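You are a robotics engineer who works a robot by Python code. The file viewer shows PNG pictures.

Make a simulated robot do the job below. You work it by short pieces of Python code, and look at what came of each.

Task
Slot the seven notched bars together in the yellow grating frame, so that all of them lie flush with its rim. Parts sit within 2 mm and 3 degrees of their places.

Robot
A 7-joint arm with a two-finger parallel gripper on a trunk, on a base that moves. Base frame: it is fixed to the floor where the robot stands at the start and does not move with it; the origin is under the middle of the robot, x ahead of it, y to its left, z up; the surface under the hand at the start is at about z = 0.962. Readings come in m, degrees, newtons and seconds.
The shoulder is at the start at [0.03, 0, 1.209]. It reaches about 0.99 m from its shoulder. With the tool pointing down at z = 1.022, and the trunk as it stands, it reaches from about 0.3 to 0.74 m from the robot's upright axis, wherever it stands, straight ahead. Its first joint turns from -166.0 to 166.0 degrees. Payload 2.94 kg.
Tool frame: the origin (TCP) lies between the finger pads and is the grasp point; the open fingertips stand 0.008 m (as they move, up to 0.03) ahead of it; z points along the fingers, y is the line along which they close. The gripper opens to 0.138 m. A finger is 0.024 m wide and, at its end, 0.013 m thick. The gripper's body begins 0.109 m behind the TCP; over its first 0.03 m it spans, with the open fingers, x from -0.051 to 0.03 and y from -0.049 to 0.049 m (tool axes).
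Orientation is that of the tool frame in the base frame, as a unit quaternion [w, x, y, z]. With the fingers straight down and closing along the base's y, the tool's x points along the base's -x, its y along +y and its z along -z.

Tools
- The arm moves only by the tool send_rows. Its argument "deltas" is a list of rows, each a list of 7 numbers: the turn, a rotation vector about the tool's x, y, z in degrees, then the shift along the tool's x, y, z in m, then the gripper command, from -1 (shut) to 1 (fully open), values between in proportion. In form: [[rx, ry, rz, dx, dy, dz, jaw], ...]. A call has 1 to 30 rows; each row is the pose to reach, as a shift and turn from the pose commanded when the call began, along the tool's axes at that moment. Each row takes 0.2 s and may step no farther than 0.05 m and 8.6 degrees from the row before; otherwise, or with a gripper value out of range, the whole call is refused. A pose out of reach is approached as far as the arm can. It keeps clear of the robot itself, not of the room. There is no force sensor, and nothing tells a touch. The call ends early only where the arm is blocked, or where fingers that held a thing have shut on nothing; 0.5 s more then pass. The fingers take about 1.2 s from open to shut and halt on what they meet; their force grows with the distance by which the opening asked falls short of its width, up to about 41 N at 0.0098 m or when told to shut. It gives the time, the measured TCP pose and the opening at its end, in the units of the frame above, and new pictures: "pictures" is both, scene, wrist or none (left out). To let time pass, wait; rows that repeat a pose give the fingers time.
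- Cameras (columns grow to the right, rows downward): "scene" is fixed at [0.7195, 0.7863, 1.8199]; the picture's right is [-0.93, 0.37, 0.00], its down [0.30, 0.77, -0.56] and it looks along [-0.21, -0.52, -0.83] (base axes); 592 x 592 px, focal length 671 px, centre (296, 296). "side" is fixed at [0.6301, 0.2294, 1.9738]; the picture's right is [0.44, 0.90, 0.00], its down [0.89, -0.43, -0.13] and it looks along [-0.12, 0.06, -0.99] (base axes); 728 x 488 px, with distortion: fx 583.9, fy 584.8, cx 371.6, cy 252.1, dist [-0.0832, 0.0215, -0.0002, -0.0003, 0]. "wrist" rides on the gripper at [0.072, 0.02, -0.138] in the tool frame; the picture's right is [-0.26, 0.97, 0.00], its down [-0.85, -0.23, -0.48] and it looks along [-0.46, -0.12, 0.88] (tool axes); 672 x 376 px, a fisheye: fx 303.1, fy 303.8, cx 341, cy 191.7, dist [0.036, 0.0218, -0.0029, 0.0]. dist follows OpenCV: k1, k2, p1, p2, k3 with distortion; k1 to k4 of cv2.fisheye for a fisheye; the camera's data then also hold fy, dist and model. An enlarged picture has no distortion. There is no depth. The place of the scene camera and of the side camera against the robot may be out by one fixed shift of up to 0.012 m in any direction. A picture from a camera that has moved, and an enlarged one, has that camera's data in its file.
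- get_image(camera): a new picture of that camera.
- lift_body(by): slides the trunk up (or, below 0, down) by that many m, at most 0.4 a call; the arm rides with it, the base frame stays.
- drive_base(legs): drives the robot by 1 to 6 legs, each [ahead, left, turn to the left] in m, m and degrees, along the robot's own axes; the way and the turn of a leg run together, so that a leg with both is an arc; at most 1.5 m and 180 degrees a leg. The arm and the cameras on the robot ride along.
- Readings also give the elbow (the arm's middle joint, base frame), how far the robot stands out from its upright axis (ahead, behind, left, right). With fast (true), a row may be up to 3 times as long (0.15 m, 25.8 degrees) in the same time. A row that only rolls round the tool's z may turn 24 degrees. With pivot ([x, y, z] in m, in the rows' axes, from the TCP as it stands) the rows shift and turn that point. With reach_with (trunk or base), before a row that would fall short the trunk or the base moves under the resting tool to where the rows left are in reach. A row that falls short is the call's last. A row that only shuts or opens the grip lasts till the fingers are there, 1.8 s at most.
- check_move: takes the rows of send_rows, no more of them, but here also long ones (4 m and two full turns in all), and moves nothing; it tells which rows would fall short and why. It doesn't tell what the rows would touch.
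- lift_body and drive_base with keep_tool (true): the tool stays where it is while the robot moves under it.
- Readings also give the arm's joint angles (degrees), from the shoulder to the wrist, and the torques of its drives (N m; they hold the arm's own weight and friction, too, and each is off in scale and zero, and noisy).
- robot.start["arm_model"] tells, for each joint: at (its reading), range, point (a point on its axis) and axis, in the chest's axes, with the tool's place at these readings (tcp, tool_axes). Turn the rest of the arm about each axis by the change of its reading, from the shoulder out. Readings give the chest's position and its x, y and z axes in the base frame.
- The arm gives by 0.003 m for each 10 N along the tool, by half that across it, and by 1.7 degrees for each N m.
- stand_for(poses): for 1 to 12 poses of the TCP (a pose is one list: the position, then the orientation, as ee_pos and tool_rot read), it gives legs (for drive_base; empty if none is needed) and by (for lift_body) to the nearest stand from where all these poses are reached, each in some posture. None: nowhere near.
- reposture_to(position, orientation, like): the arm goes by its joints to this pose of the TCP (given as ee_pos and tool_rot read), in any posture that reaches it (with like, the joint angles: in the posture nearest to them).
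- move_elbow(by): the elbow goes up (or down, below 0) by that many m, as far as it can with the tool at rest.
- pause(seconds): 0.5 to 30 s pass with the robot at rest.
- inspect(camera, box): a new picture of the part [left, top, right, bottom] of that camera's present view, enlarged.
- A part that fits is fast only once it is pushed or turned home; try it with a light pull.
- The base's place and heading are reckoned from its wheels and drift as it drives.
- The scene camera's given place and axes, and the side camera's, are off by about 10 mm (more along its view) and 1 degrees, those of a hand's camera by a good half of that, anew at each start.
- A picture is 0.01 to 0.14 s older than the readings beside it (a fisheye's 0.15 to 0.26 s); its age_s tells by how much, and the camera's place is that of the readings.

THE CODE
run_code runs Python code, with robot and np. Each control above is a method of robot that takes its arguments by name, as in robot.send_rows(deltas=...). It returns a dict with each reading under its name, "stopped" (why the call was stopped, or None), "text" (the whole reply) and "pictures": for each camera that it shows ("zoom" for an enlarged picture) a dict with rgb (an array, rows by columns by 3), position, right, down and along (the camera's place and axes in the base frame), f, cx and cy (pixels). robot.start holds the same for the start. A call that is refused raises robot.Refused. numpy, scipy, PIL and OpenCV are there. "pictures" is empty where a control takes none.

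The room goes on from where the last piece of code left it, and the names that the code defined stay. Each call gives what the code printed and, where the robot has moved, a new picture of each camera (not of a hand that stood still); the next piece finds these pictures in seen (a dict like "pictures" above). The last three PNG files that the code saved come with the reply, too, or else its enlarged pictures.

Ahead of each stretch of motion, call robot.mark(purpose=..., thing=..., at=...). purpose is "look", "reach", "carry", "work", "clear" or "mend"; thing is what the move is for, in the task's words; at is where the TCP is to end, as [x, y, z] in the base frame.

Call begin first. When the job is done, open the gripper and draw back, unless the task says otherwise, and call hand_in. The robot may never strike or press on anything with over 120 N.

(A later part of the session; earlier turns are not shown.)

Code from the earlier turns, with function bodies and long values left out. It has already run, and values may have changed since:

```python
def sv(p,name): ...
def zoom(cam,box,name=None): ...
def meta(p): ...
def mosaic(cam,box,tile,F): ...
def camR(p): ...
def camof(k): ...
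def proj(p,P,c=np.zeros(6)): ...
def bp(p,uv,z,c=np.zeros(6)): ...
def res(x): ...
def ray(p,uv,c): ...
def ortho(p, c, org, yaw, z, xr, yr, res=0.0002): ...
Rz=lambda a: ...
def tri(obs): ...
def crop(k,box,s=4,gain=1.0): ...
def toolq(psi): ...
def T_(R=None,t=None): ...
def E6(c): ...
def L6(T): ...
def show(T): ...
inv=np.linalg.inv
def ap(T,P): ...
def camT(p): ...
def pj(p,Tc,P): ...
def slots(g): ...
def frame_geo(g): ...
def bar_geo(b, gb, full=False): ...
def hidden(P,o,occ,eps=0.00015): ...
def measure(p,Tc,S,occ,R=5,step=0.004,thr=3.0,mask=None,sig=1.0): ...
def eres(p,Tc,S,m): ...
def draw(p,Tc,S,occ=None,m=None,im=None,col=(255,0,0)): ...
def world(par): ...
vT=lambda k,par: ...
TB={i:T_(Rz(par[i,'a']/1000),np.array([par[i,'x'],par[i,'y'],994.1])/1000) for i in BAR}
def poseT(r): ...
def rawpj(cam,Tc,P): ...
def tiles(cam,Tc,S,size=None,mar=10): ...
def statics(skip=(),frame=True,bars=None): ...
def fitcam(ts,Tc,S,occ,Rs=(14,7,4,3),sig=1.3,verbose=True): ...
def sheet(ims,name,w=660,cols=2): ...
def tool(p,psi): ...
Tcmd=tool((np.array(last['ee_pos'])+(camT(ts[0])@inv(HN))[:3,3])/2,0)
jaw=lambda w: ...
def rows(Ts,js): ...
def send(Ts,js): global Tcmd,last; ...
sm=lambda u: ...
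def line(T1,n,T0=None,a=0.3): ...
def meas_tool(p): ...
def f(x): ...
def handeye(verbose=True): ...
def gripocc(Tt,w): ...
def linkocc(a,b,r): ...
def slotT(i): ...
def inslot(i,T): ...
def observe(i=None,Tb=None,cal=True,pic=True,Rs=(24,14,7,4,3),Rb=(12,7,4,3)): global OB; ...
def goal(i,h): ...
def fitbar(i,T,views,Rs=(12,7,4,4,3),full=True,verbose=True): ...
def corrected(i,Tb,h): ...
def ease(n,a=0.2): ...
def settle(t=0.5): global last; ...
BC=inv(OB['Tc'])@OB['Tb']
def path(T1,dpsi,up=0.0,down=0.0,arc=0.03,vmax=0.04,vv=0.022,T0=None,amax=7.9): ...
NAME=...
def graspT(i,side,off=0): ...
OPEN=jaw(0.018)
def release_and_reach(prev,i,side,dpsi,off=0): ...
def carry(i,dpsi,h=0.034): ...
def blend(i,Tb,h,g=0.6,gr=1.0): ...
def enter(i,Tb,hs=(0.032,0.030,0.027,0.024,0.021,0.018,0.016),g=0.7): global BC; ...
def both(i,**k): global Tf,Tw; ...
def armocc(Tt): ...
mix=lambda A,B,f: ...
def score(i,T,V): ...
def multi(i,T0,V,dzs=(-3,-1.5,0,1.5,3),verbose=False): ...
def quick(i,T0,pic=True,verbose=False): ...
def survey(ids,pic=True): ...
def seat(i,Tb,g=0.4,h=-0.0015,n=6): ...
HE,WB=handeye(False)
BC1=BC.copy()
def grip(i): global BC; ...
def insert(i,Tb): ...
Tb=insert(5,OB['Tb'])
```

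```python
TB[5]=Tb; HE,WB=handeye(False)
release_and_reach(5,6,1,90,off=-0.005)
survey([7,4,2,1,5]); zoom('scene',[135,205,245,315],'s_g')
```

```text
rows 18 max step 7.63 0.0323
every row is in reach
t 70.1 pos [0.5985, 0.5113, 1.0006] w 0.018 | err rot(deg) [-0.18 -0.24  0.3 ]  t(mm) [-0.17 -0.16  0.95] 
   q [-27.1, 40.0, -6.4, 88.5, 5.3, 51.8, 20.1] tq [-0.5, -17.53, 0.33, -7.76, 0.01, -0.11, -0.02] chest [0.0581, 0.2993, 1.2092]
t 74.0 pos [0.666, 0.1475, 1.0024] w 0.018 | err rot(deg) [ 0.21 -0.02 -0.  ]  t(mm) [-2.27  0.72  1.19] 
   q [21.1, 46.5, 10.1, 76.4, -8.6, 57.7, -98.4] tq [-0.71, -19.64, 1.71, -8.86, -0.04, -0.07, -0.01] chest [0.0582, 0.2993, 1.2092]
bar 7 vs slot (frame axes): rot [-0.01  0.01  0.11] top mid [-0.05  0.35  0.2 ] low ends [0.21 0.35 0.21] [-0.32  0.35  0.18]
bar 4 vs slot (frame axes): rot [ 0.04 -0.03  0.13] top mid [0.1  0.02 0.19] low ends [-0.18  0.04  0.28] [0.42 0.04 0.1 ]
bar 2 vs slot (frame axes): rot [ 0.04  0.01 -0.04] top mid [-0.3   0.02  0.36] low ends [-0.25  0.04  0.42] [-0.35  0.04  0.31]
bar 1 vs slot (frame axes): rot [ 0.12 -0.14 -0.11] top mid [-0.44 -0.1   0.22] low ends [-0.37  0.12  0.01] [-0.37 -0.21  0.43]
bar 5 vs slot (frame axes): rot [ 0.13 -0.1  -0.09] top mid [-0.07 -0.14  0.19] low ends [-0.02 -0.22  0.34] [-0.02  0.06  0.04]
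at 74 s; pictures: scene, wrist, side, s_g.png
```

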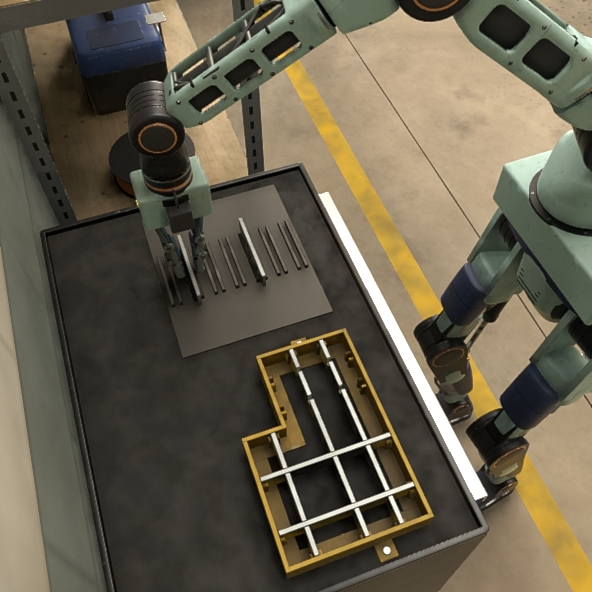

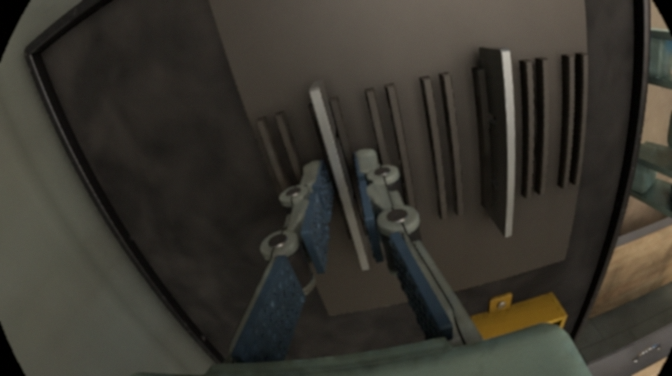

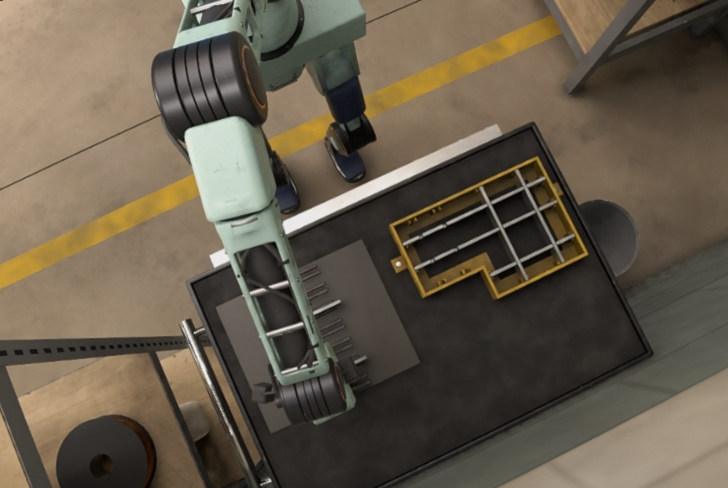

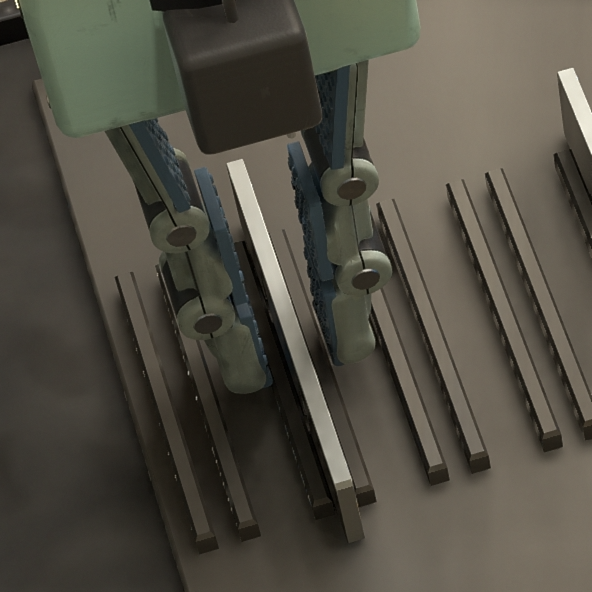

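```python
grip(6); carry(6,-90)
```

```text
t 74.8 pos [0.6657, 0.1468, 1.0034] w 0.0049 | err rot(deg) [ 0.21 -0.02 -0.  ]  t(mm) [-1.57  1.01  0.19] 
   q [20.1, 46.3, 8.5, 76.3, -7.2, 57.7, -99.3] tq [-0.65, -18.63, 1.2, -8.2, -0.18, -0.14, -0.02] chest [0.0581, 0.2994, 1.2091]
in tool [-0.005   0.0003  0.0099]
rows 17 max step 7.78 0.0285
every row is in reach
t 78.5 pos [0.5529, 0.4295, 1.0366] w 0.0049 | err rot(deg) [-0.11 -0.08  0.17]  t(mm) [-1.24  2.33  0.56] 
   q [-19.3, 27.0, -5.0, 104.4, 3.8, 48.3, 13.5] tq [0.07, -14.55, 0.11, -8.64, -0.06, 0.02, -0.08] chest [0.0583, 0.2995, 1.2091]
settled t 79.0 err rot(deg) [-0.11 -0.08  0.17]  t(mm) [-1.55  1.93  0.96] tq [-0.38, -14.82, 0.44, -8.06, 0.02, -0.05, -0.07] w 0.0049
fit n 1346 med 0.28 sd [0.284 0.207 0.087 0.055 0.059 0.026]
tool vs cmd rot(deg) [-0.18 -0.13 -0.  ]  t(mm) [-0.17  0.91  0.04]
bar fit n [0, 45, 0, 0, 23, 0, 67, 25] med 0.17 sd [1.39 1.88 0.57 0.02 0.03 0.07]
bar in tool [-4.62  0.1  10.81] long axis [-57.3    0.12  -0.07] up axis [  0.07   0.03 -57.3 ]
slip rot(deg) [0.07 0.37 0.03]  t(mm) [ 0.16 -0.38 -0.92]
all   bar 6 vs slot (frame axes): rot [ 0.55 -0.21  0.03] top mid [-0.18  0.78 33.07] low ends [-0.07  1.04 32.85] [-0.07  1.1  33.29]
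wrist bar 6 vs slot (frame axes): rot [0.73 0.11 0.02] top mid [-0.3   0.86 33.58] low ends [-0.36  1.22 33.7 ] [-0.36  1.27 33.47]
fixed bar 6 vs slot (frame axes): rot [ 0.48 -0.56  0.23] top mid [-0.39  0.62 32.68] low ends [-0.1   0.63 32.08] [-0.1   1.12 33.28]
at 79 s; pictures: scene, wrist, side, a.png
```

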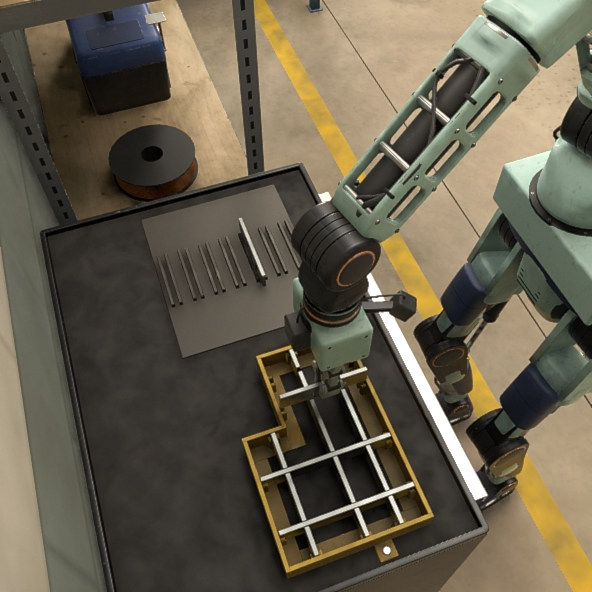

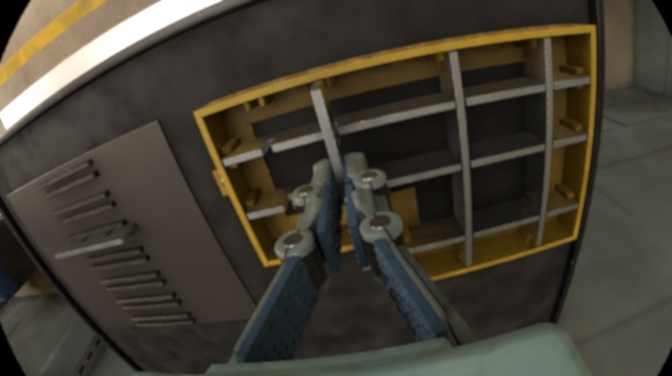

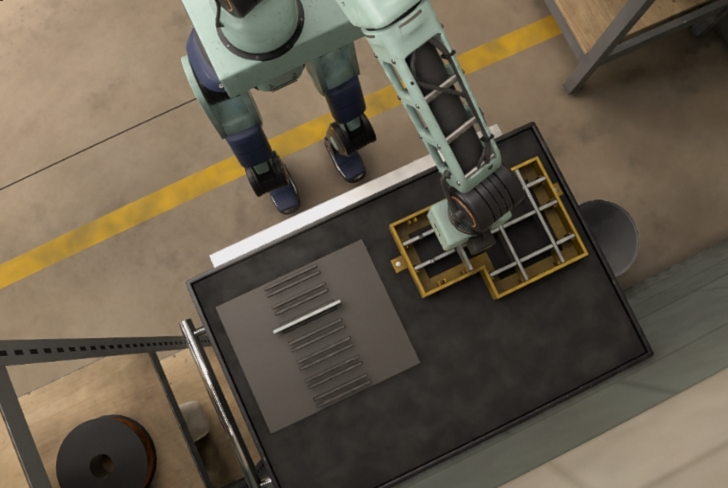

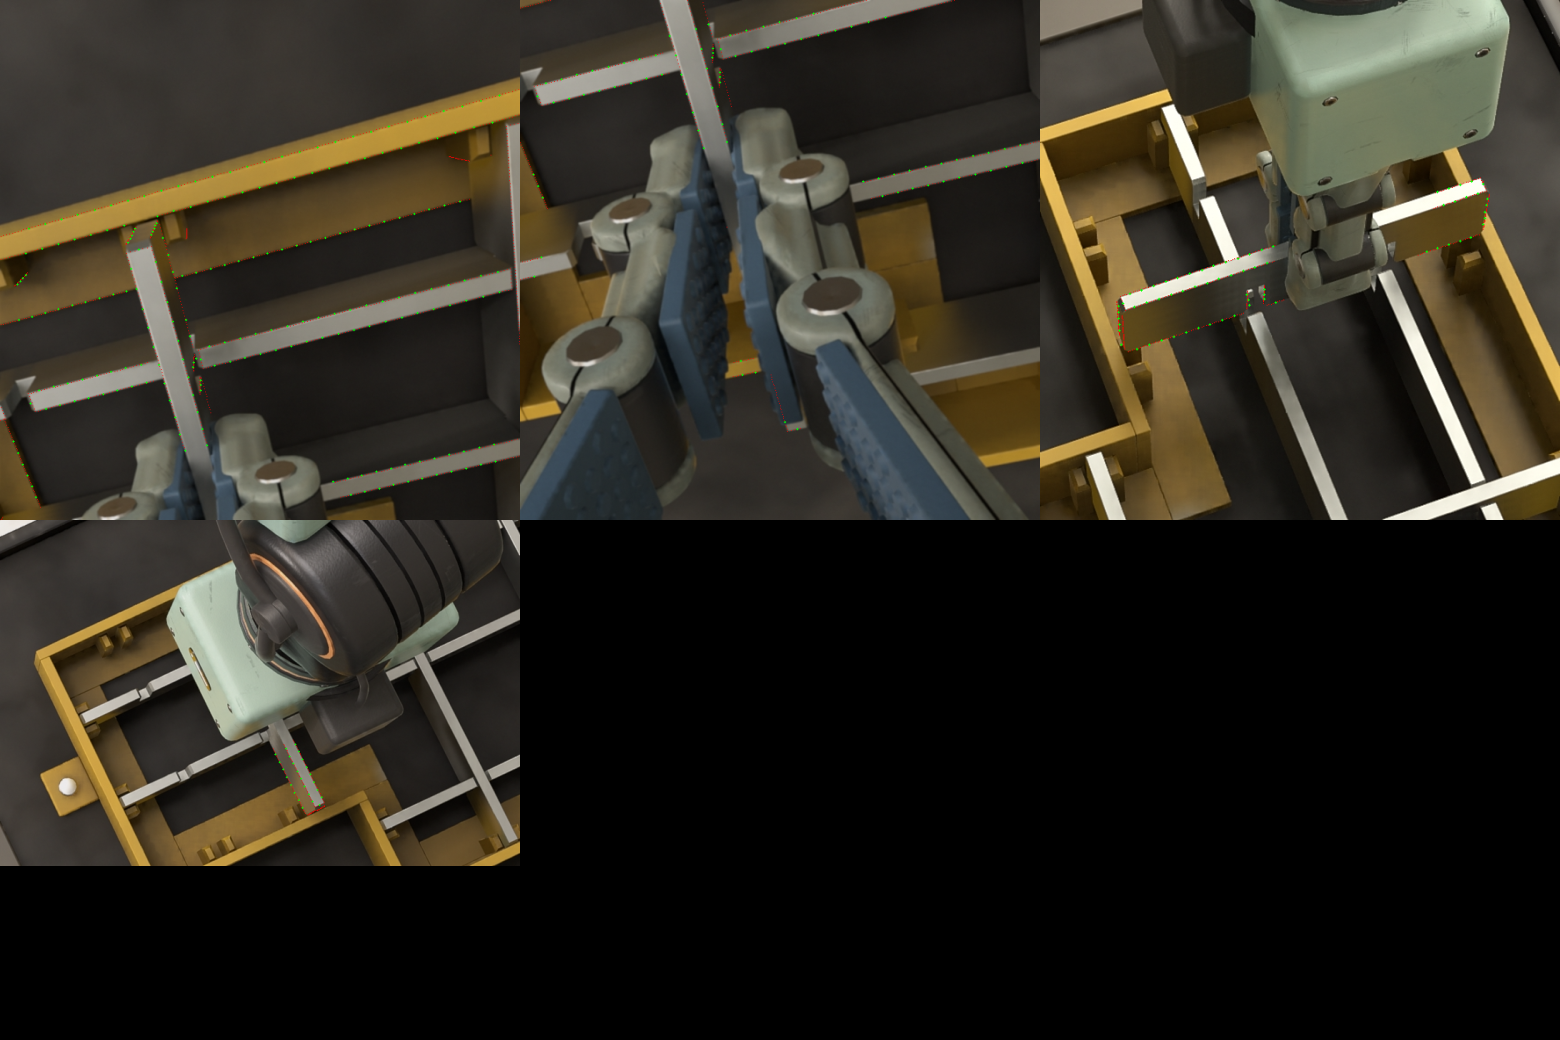

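```python
Tb=insert(6,OB['Tb'])
```

```text
t 80.8 pos [0.5512, 0.4283, 1.0191] w 0.0049 | err rot(deg) [-0.32  0.01 -0.19]  t(mm) [0.58 1.48 0.99] 
   q [-19.4, 28.9, -5.0, 104.9, 3.6, 46.4, 13.7] tq [-0.48, -14.97, 0.21, -7.68, 0.03, -0.06, -0.06] chest [0.0584, 0.2994, 1.2091]
bar 6 vs slot (frame axes): rot [ 0.08 -0.32  0.19] top mid [-0.43 -0.26 15.68] low ends [-0.26 -0.42 15.34] [-0.26 -0.02 16.01]
t 82.3 pos [0.5519, 0.4282, 1.0035] w 0.0049 | err rot(deg) [ 0.11 -0.12 -0.15]  t(mm) [ 0.09  1.25 -0.57] 
   q [-19.7, 30.6, -5.1, 105.2, 3.3, 44.4, 14.1] tq [-0.65, -13.58, -0.02, -6.87, -0.12, -0.13, -0.01] chest [0.058, 0.2993, 1.2092]
bar 6 vs slot (frame axes): rot [-0.34  0.03  0.02] top mid [-0.11 -0.17  0.34] low ends [-0.13 -0.37  0.37] [-0.13 -0.32  0.31]
at 82 s; pictures: scene, wrist, side, a.png
```

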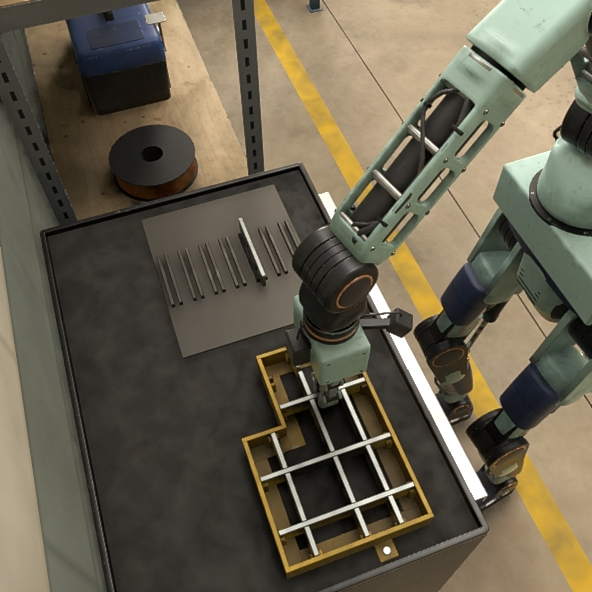

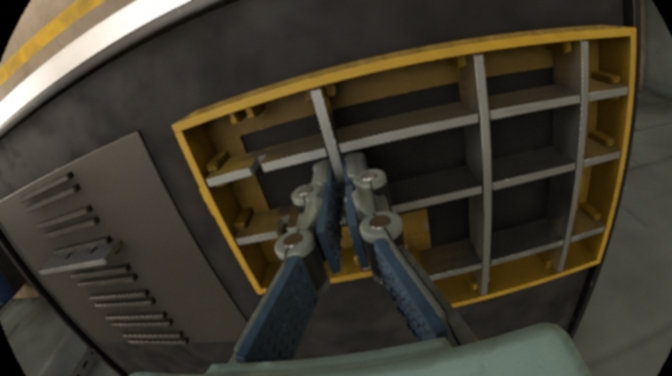

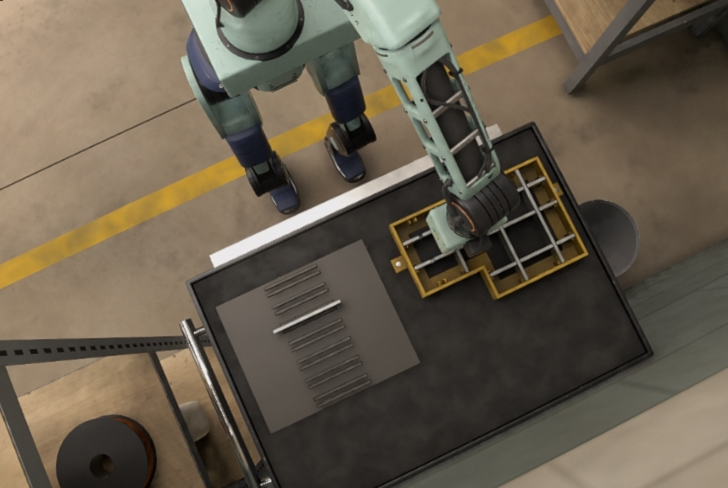

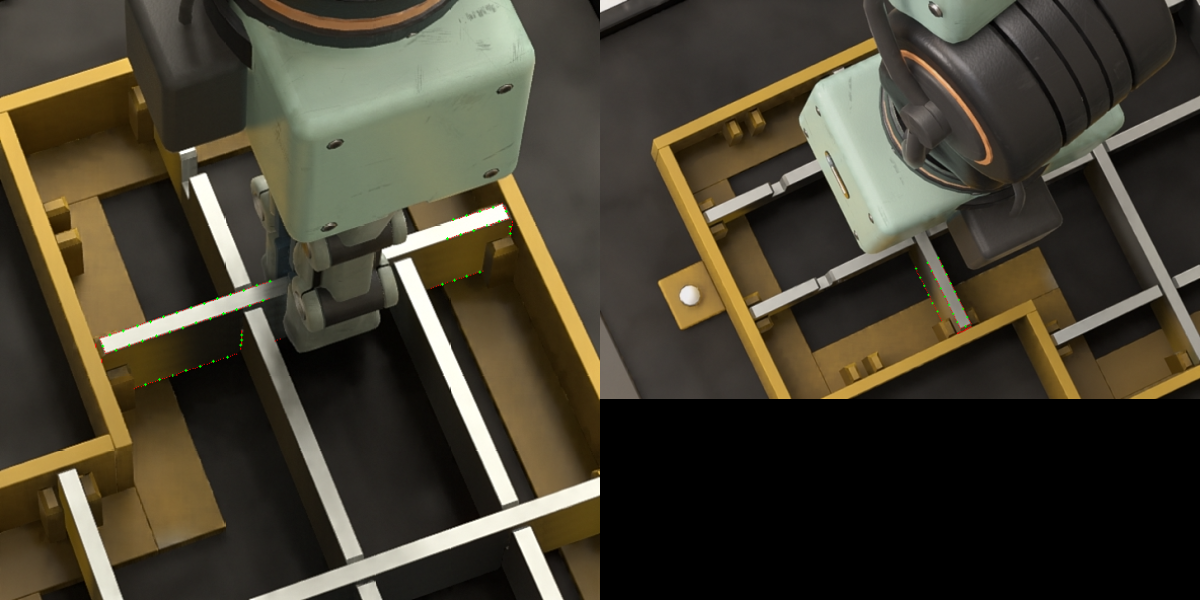

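```python
TB[6]=Tb; BC1=BC.copy(); HE,WB=handeye(False)
release_and_reach(6,3,-1,-90,off=0.005)
survey([7,4,2,1,5,6]); zoom('scene',[200,195,310,305],'s_g')
```

```text
rows 18 max step 7.61 0.0238
every row is in reach
t 82.9 pos [0.5526, 0.4279, 1.0033] w 0.0181 | err rot(deg) [-0.    0.23 -0.27]  t(mm) [-0.62  0.97 -0.37] 
   q [-19.3, 30.8, -4.9, 104.9, 3.6, 44.8, 13.7] tq [-0.06, -14.44, 0.71, -7.76, -0.01, 0.07, -0.11] chest [0.0581, 0.2994, 1.2091]
t 86.9 pos [0.5648, 0.1584, 1.0029] w 0.0181 | err rot(deg) [0.11 0.18 0.02]  t(mm) [ 1.25 -0.19  0.65] 
   q [-4.4, 35.5, -27.7, 101.8, 21.5, 48.1, 57.7] tq [-0.2, -15.11, -1.9, -7.18, 0.0, -0.08, -0.09] chest [0.0587, 0.3001, 1.2113]
bar 7 vs slot (frame axes): rot [0.01 0.   0.08] top mid [-0.1   0.12  0.21] low ends [0.08 0.13 0.18] [-0.28  0.13  0.23]
bar 4 vs slot (frame axes): rot [-0.01 -0.05  0.09] top mid [ 0.02 -0.02  0.23] low ends [-0.18 -0.03  0.22] [ 0.26 -0.03  0.24]
bar 2 vs slot (frame axes): rot [ 0.04  0.   -0.04] top mid [-0.3   0.02  0.36] low ends [-0.25  0.04  0.42] [-0.35  0.04  0.3 ]
bar 1 vs slot (frame axes): rot [ 0.11 -0.14 -0.11] top mid [-0.44 -0.1   0.21] low ends [-0.36  0.12 -0.01] [-0.36 -0.22  0.43]
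bar 5 vs slot (frame axes): rot [ 0.07 -0.1  -0.09] top mid [-0.07 -0.14  0.19] low ends [-0.02 -0.25  0.34] [-0.01  0.03  0.03]
bar 6 vs slot (frame axes): rot [-0.03 -0.08  0.06] top mid [-0.21 -0.29  0.16] low ends [-0.17 -0.38  0.07] [-0.17 -0.24  0.25]
at 87 s; pictures: scene, wrist, side, s_g.png
```

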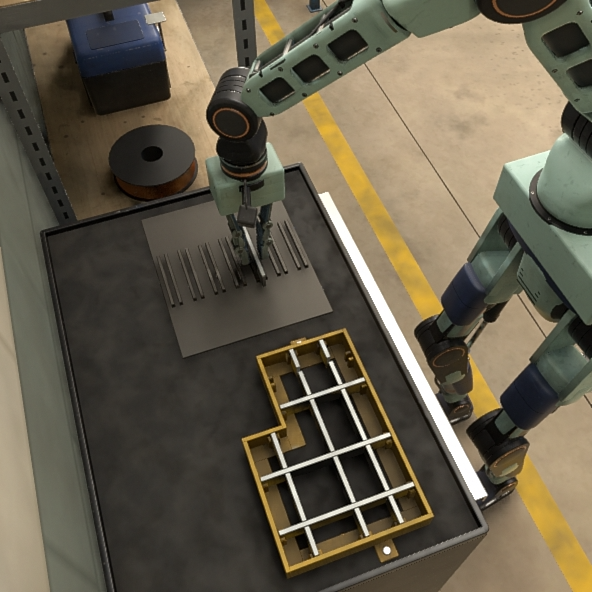

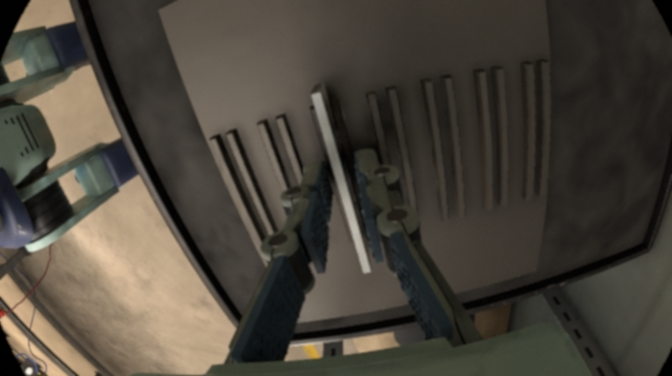

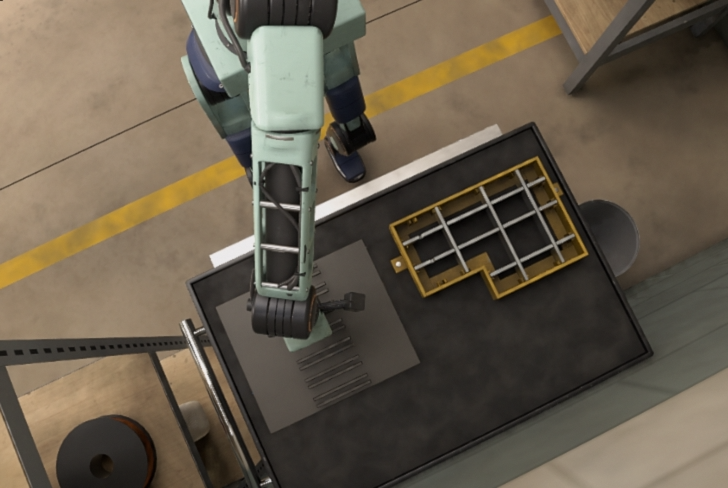

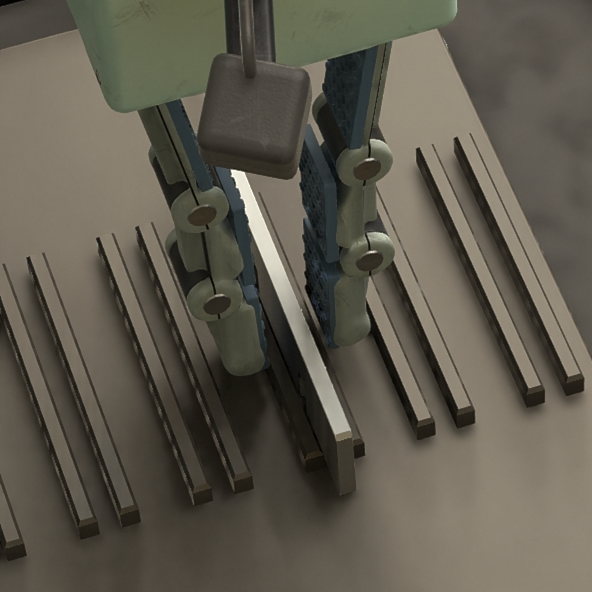

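```python
grip(3); carry(3,90)
```

```text
t 87.7 pos [0.5648, 0.1585, 1.0028] w 0.0046 | err rot(deg) [0.11 0.18 0.02]  t(mm) [ 1.35 -0.19  0.75] 
   q [-4.5, 35.5, -27.7, 101.8, 21.5, 48.1, 57.8] tq [-0.32, -14.88, -1.54, -7.75, 0.01, -0.09, -0.06] chest [0.0588, 0.3001, 1.2113]
in tool [-0.005   0.0001  0.0099]
rows 17 max step 7.76 0.0225
every row is in reach
t 91.6 pos [0.5505, 0.384, 1.0357] w 0.0046 | err rot(deg) [ 0.19  0.02 -0.09]  t(mm) [0.34 1.54 1.38] 
   q [-15.9, 25.9, -6.9, 106.6, 4.0, 47.6, 8.2] tq [-0.74, -15.02, 0.3, -8.07, 0.02, -0.14, -0.03] chest [0.0589, 0.3002, 1.2112]
settled t 92.1 err rot(deg) [ 0.19 -0.09 -0.09]  t(mm) [0.35 1.64 1.18] tq [-0.32, -14.71, 0.07, -8.41, -0.01, -0.02, -0.05] w 0.0046
fit n 1980 med 0.28 sd [0.211 0.163 0.086 0.033 0.046 0.034]
tool vs cmd rot(deg) [ 0.14 -0.03 -0.1 ]  t(mm) [0.49 0.54 0.32]
bar fit n [44, 0, 0, 28, 2, 0, 73, 21] med 0.16 sd [1.38 1.68 0.54 0.02 0.04 0.07]
bar in tool [-5.7   0.09  9.64] long axis [57.3  -0.06  0.25] up axis [  0.25  -0.1  -57.3 ]
slip rot(deg) [-0.25 -0.11 -0.06]  t(mm) [ 0.02 -0.7   0.26]
all   bar 3 vs slot (frame axes): rot [-0.02 -0.28  0.04] top mid [ 0.21  0.54 33.94] low ends [ 0.36  0.57 34.23] [ 0.36  0.49 33.64]
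wrist bar 3 vs slot (frame axes): rot [-0.01  0.36 -0.03] top mid [ 0.03  0.65 34.77] low ends [-0.16  0.61 34.4 ] [-0.16  0.68 35.15]
fixed bar 3 vs slot (frame axes): rot [-0.1  -0.57  0.16] top mid [ 0.11  0.49 33.82] low ends [ 0.41  0.61 34.43] [ 0.41  0.27 33.22]
at 92 s; pictures: scene, wrist, side, a.png
```

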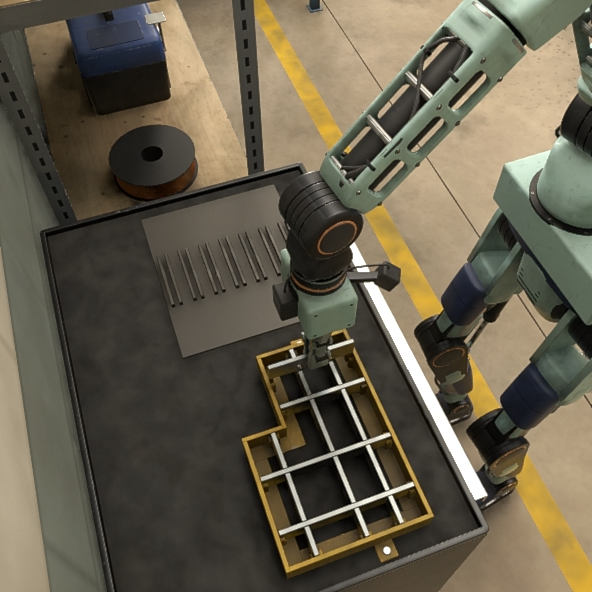

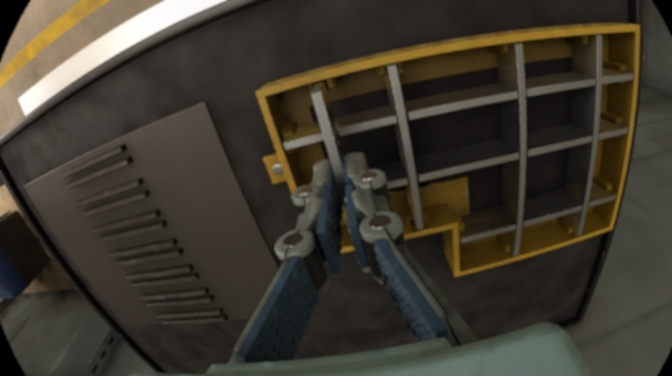

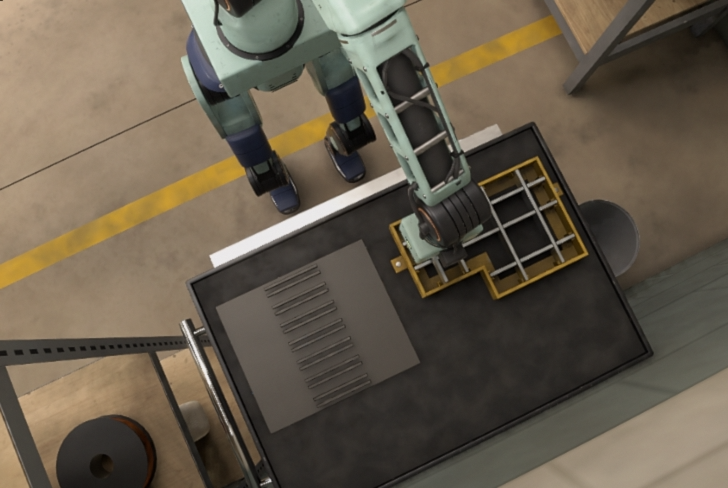

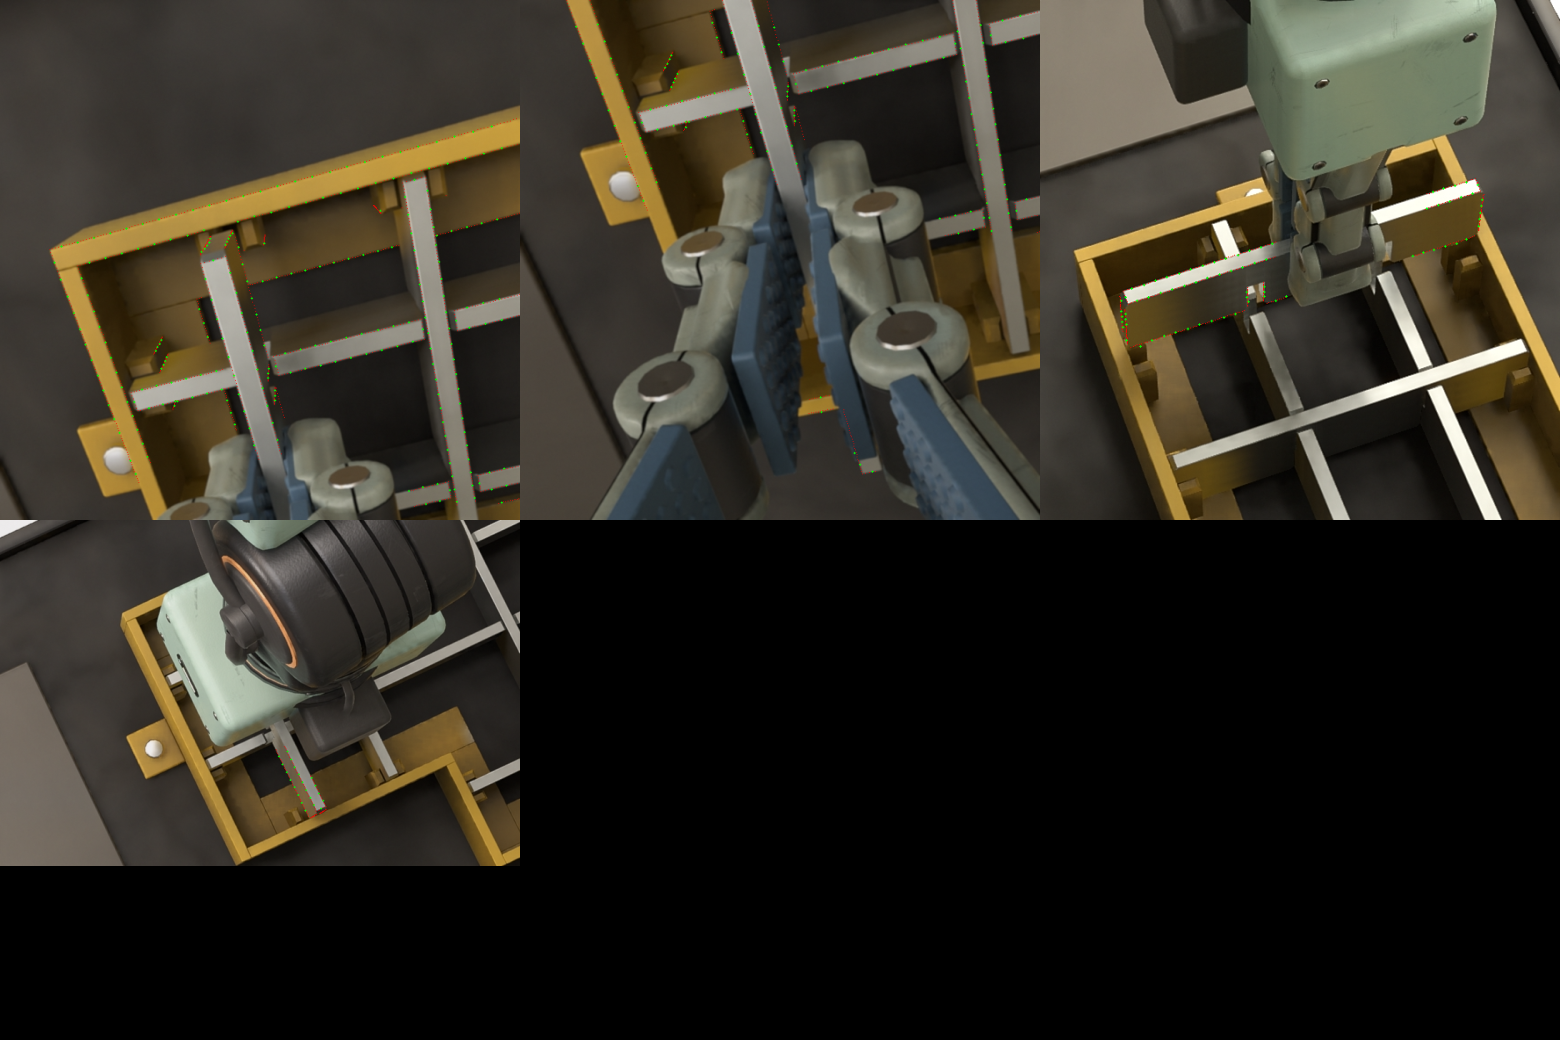

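```python
Tb=insert(3,OB['Tb'])
```

```text
t 93.7 pos [0.5501, 0.3835, 1.0197] w 0.0046 | err rot(deg) [ 0.22 -0.27 -0.11]  t(mm) [ 0.63  1.37 -0.54] 
   q [-15.7, 27.6, -6.7, 107.4, 4.3, 45.2, 7.9] tq [-0.51, -14.55, 0.45, -7.7, 0.02, -0.12, -0.05] chest [0.0589, 0.3002, 1.2113]
bar 3 vs slot (frame axes): rot [-0.08 -0.57  0.15] top mid [ 0.25 -0.28 16.18] low ends [ 0.54 -0.17 16.78] [ 0.55 -0.48 15.58]
t 95.0 pos [0.5509, 0.3829, 1.0024] w 0.0046 | err rot(deg) [ 0.02 -0.04 -0.17]  t(mm) [-0.23  0.66 -0.9 ] 
   q [-15.2, 29.6, -6.3, 107.5, 4.7, 43.5, 7.4] tq [-0.79, -13.04, 0.45, -6.3, -0.02, -0.59, -0.01] chest [0.0583, 0.3001, 1.2114]
bar 3 vs slot (frame axes): rot [ 0.04 -0.07  0.06] top mid [0.21 0.11 0.25] low ends [0.25 0.2  0.32] [0.25 0.07 0.17]
at 95 s; pictures: scene, wrist, side, a.png
```

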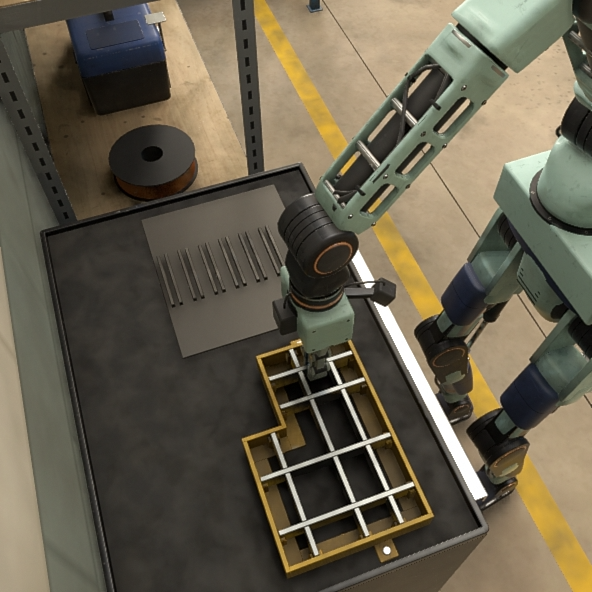

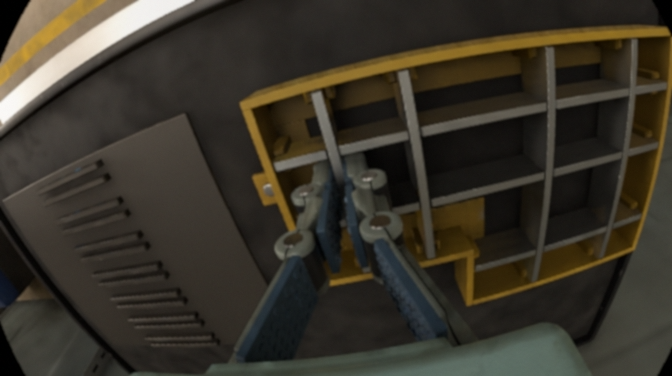

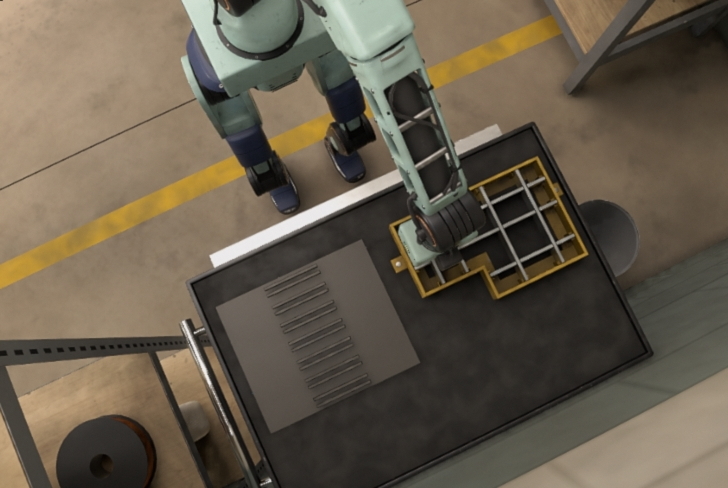

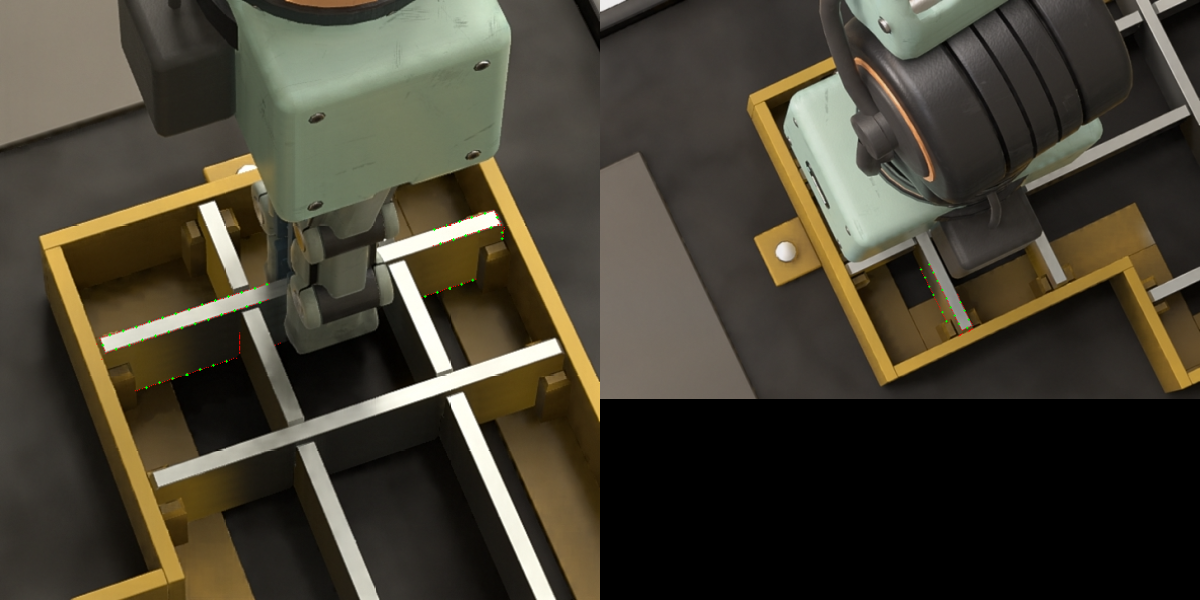

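```python
TB[3]=Tb
end=np.array([0.48,0.28,1.18]); p0=Tcmd[:3,3].copy(); R0=Tcmd[:3,:3].copy()
a=p0+[0,0,0.036]; c=a+[0,0,0.09]
P=[p0+[0,0,0.006],p0+[0,0,0.019],a]+[(1-u)**2*a+2*u*(1-u)*c+u*u*end for u in (0.13,0.3,0.47,0.63,0.78,0.9,0.97,1.0)]
Ts=[T_(R0,p) for p in P]; js=[OPEN]*4+list(np.linspace(OPEN,1,7)[1:])+[1]
print(robot.check_move(deltas=rows(Ts,js))['text'])
robot.mark(purpose='clear',thing=NAME[3],at=end.tolist())
r=send([Tcmd.copy()],OPEN); assert r['width']>0.012
send(Ts,js)
survey([7,4,2,1,5,6,3])
sv(mosaic('scene',[235,320,445,585],(125,125),3200),'final_scene.png'); zoom('side',[380,145,600,310],'final_side')
```

```text
every row is in reach
t 95.6 pos [0.5505, 0.3838, 0.9988] w 0.0181 | err rot(deg) [ 0.02 -0.04 -0.17]  t(mm) [0.17 1.54 2.71] 
   q [-15.2, 29.7, -6.3, 107.6, 4.8, 43.2, 7.4] tq [-0.15, -14.61, 0.28, -7.42, 0.01, 0.06, -0.02] chest [0.0587, 0.3001, 1.2112]
t 98.2 pos [0.479, 0.2819, 1.1813] w 0.1379 | err rot(deg) [-0.21 -0.15  0.17]  t(mm) [ 1.05  1.88 -1.29] 
   q [-8.0, 4.2, -11.5, 110.5, 1.2, 65.7, -2.6] tq [-0.91, -8.17, 0.68, -9.35, -0.11, 0.07, 0.0] chest [0.0587, 0.3001, 1.2113]
bar 7 vs slot (frame axes): rot [0.   0.01 0.1 ] top mid [-0.06  0.12  0.21] low ends [0.16 0.12 0.2 ] [-0.29  0.12  0.22]
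bar 4 vs slot (frame axes): rot [-0.01 -0.05  0.09] top mid [ 0.02 -0.02  0.24] low ends [-0.17 -0.03  0.21] [ 0.26 -0.03  0.26]
bar 2 vs slot (frame axes): rot [ 0.04  0.01 -0.04] top mid [-0.3   0.02  0.36] low ends [-0.25  0.05  0.43] [-0.35  0.05  0.3 ]
bar 1 vs slot (frame axes): rot [ 0.11 -0.14 -0.11] top mid [-0.44 -0.1   0.21] low ends [-0.36  0.12 -0.01] [-0.36 -0.22  0.43]
bar 5 vs slot (frame axes): rot [ 0.09 -0.1  -0.09] top mid [-0.06 -0.14  0.19] low ends [-0.01 -0.24  0.34] [-0.01  0.04  0.03]
bar 6 vs slot (frame axes): rot [-0.04 -0.09  0.06] top mid [-0.21 -0.3   0.16] low ends [-0.17 -0.39  0.06] [-0.17 -0.26  0.25]
bar 3 vs slot (frame axes): rot [-0.   -0.04  0.01] top mid [0.36 0.12 0.14] low ends [0.38 0.13 0.18] [0.38 0.11 0.09]
at 98 s; pictures: scene, wrist, side, final_scene.png, final_side.png
```

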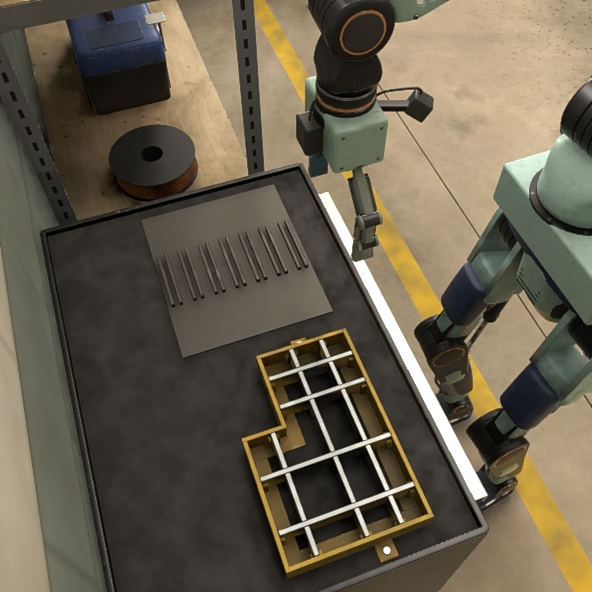

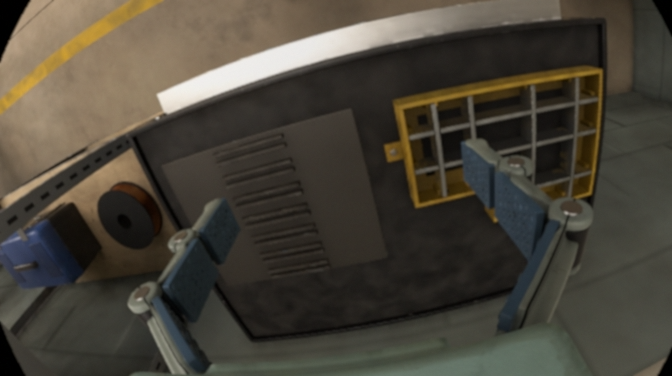

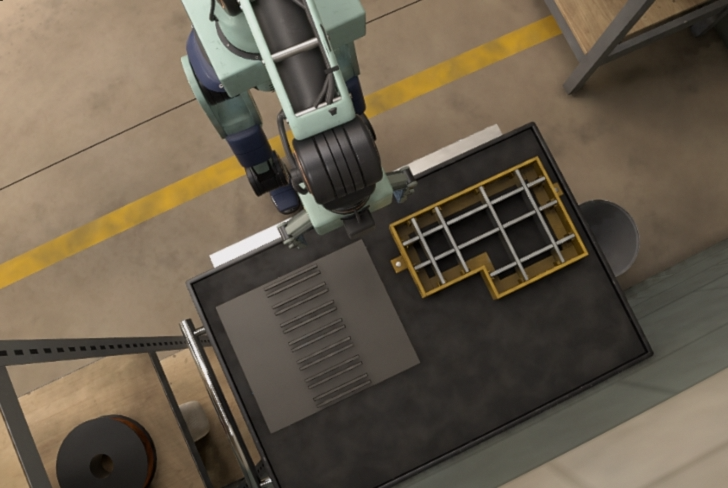

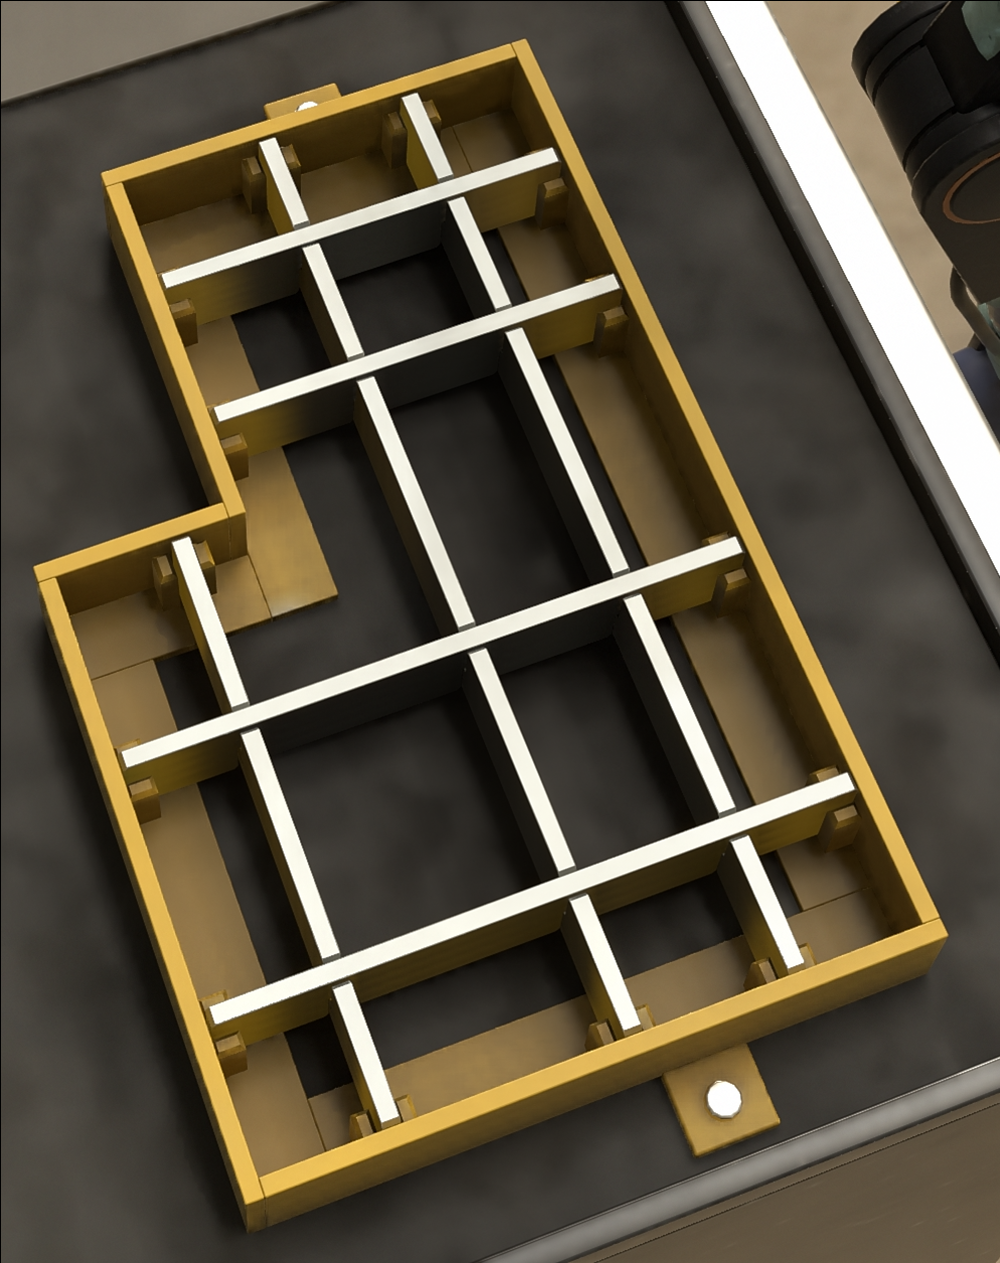

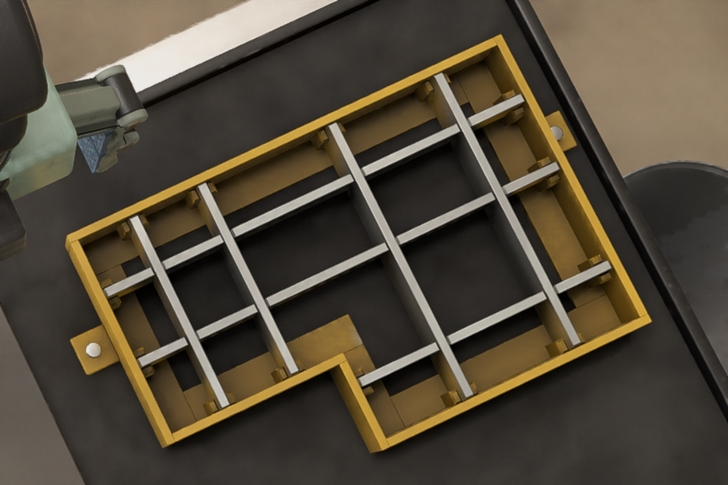

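Request:
hand_in()

```text
Handed in.
```

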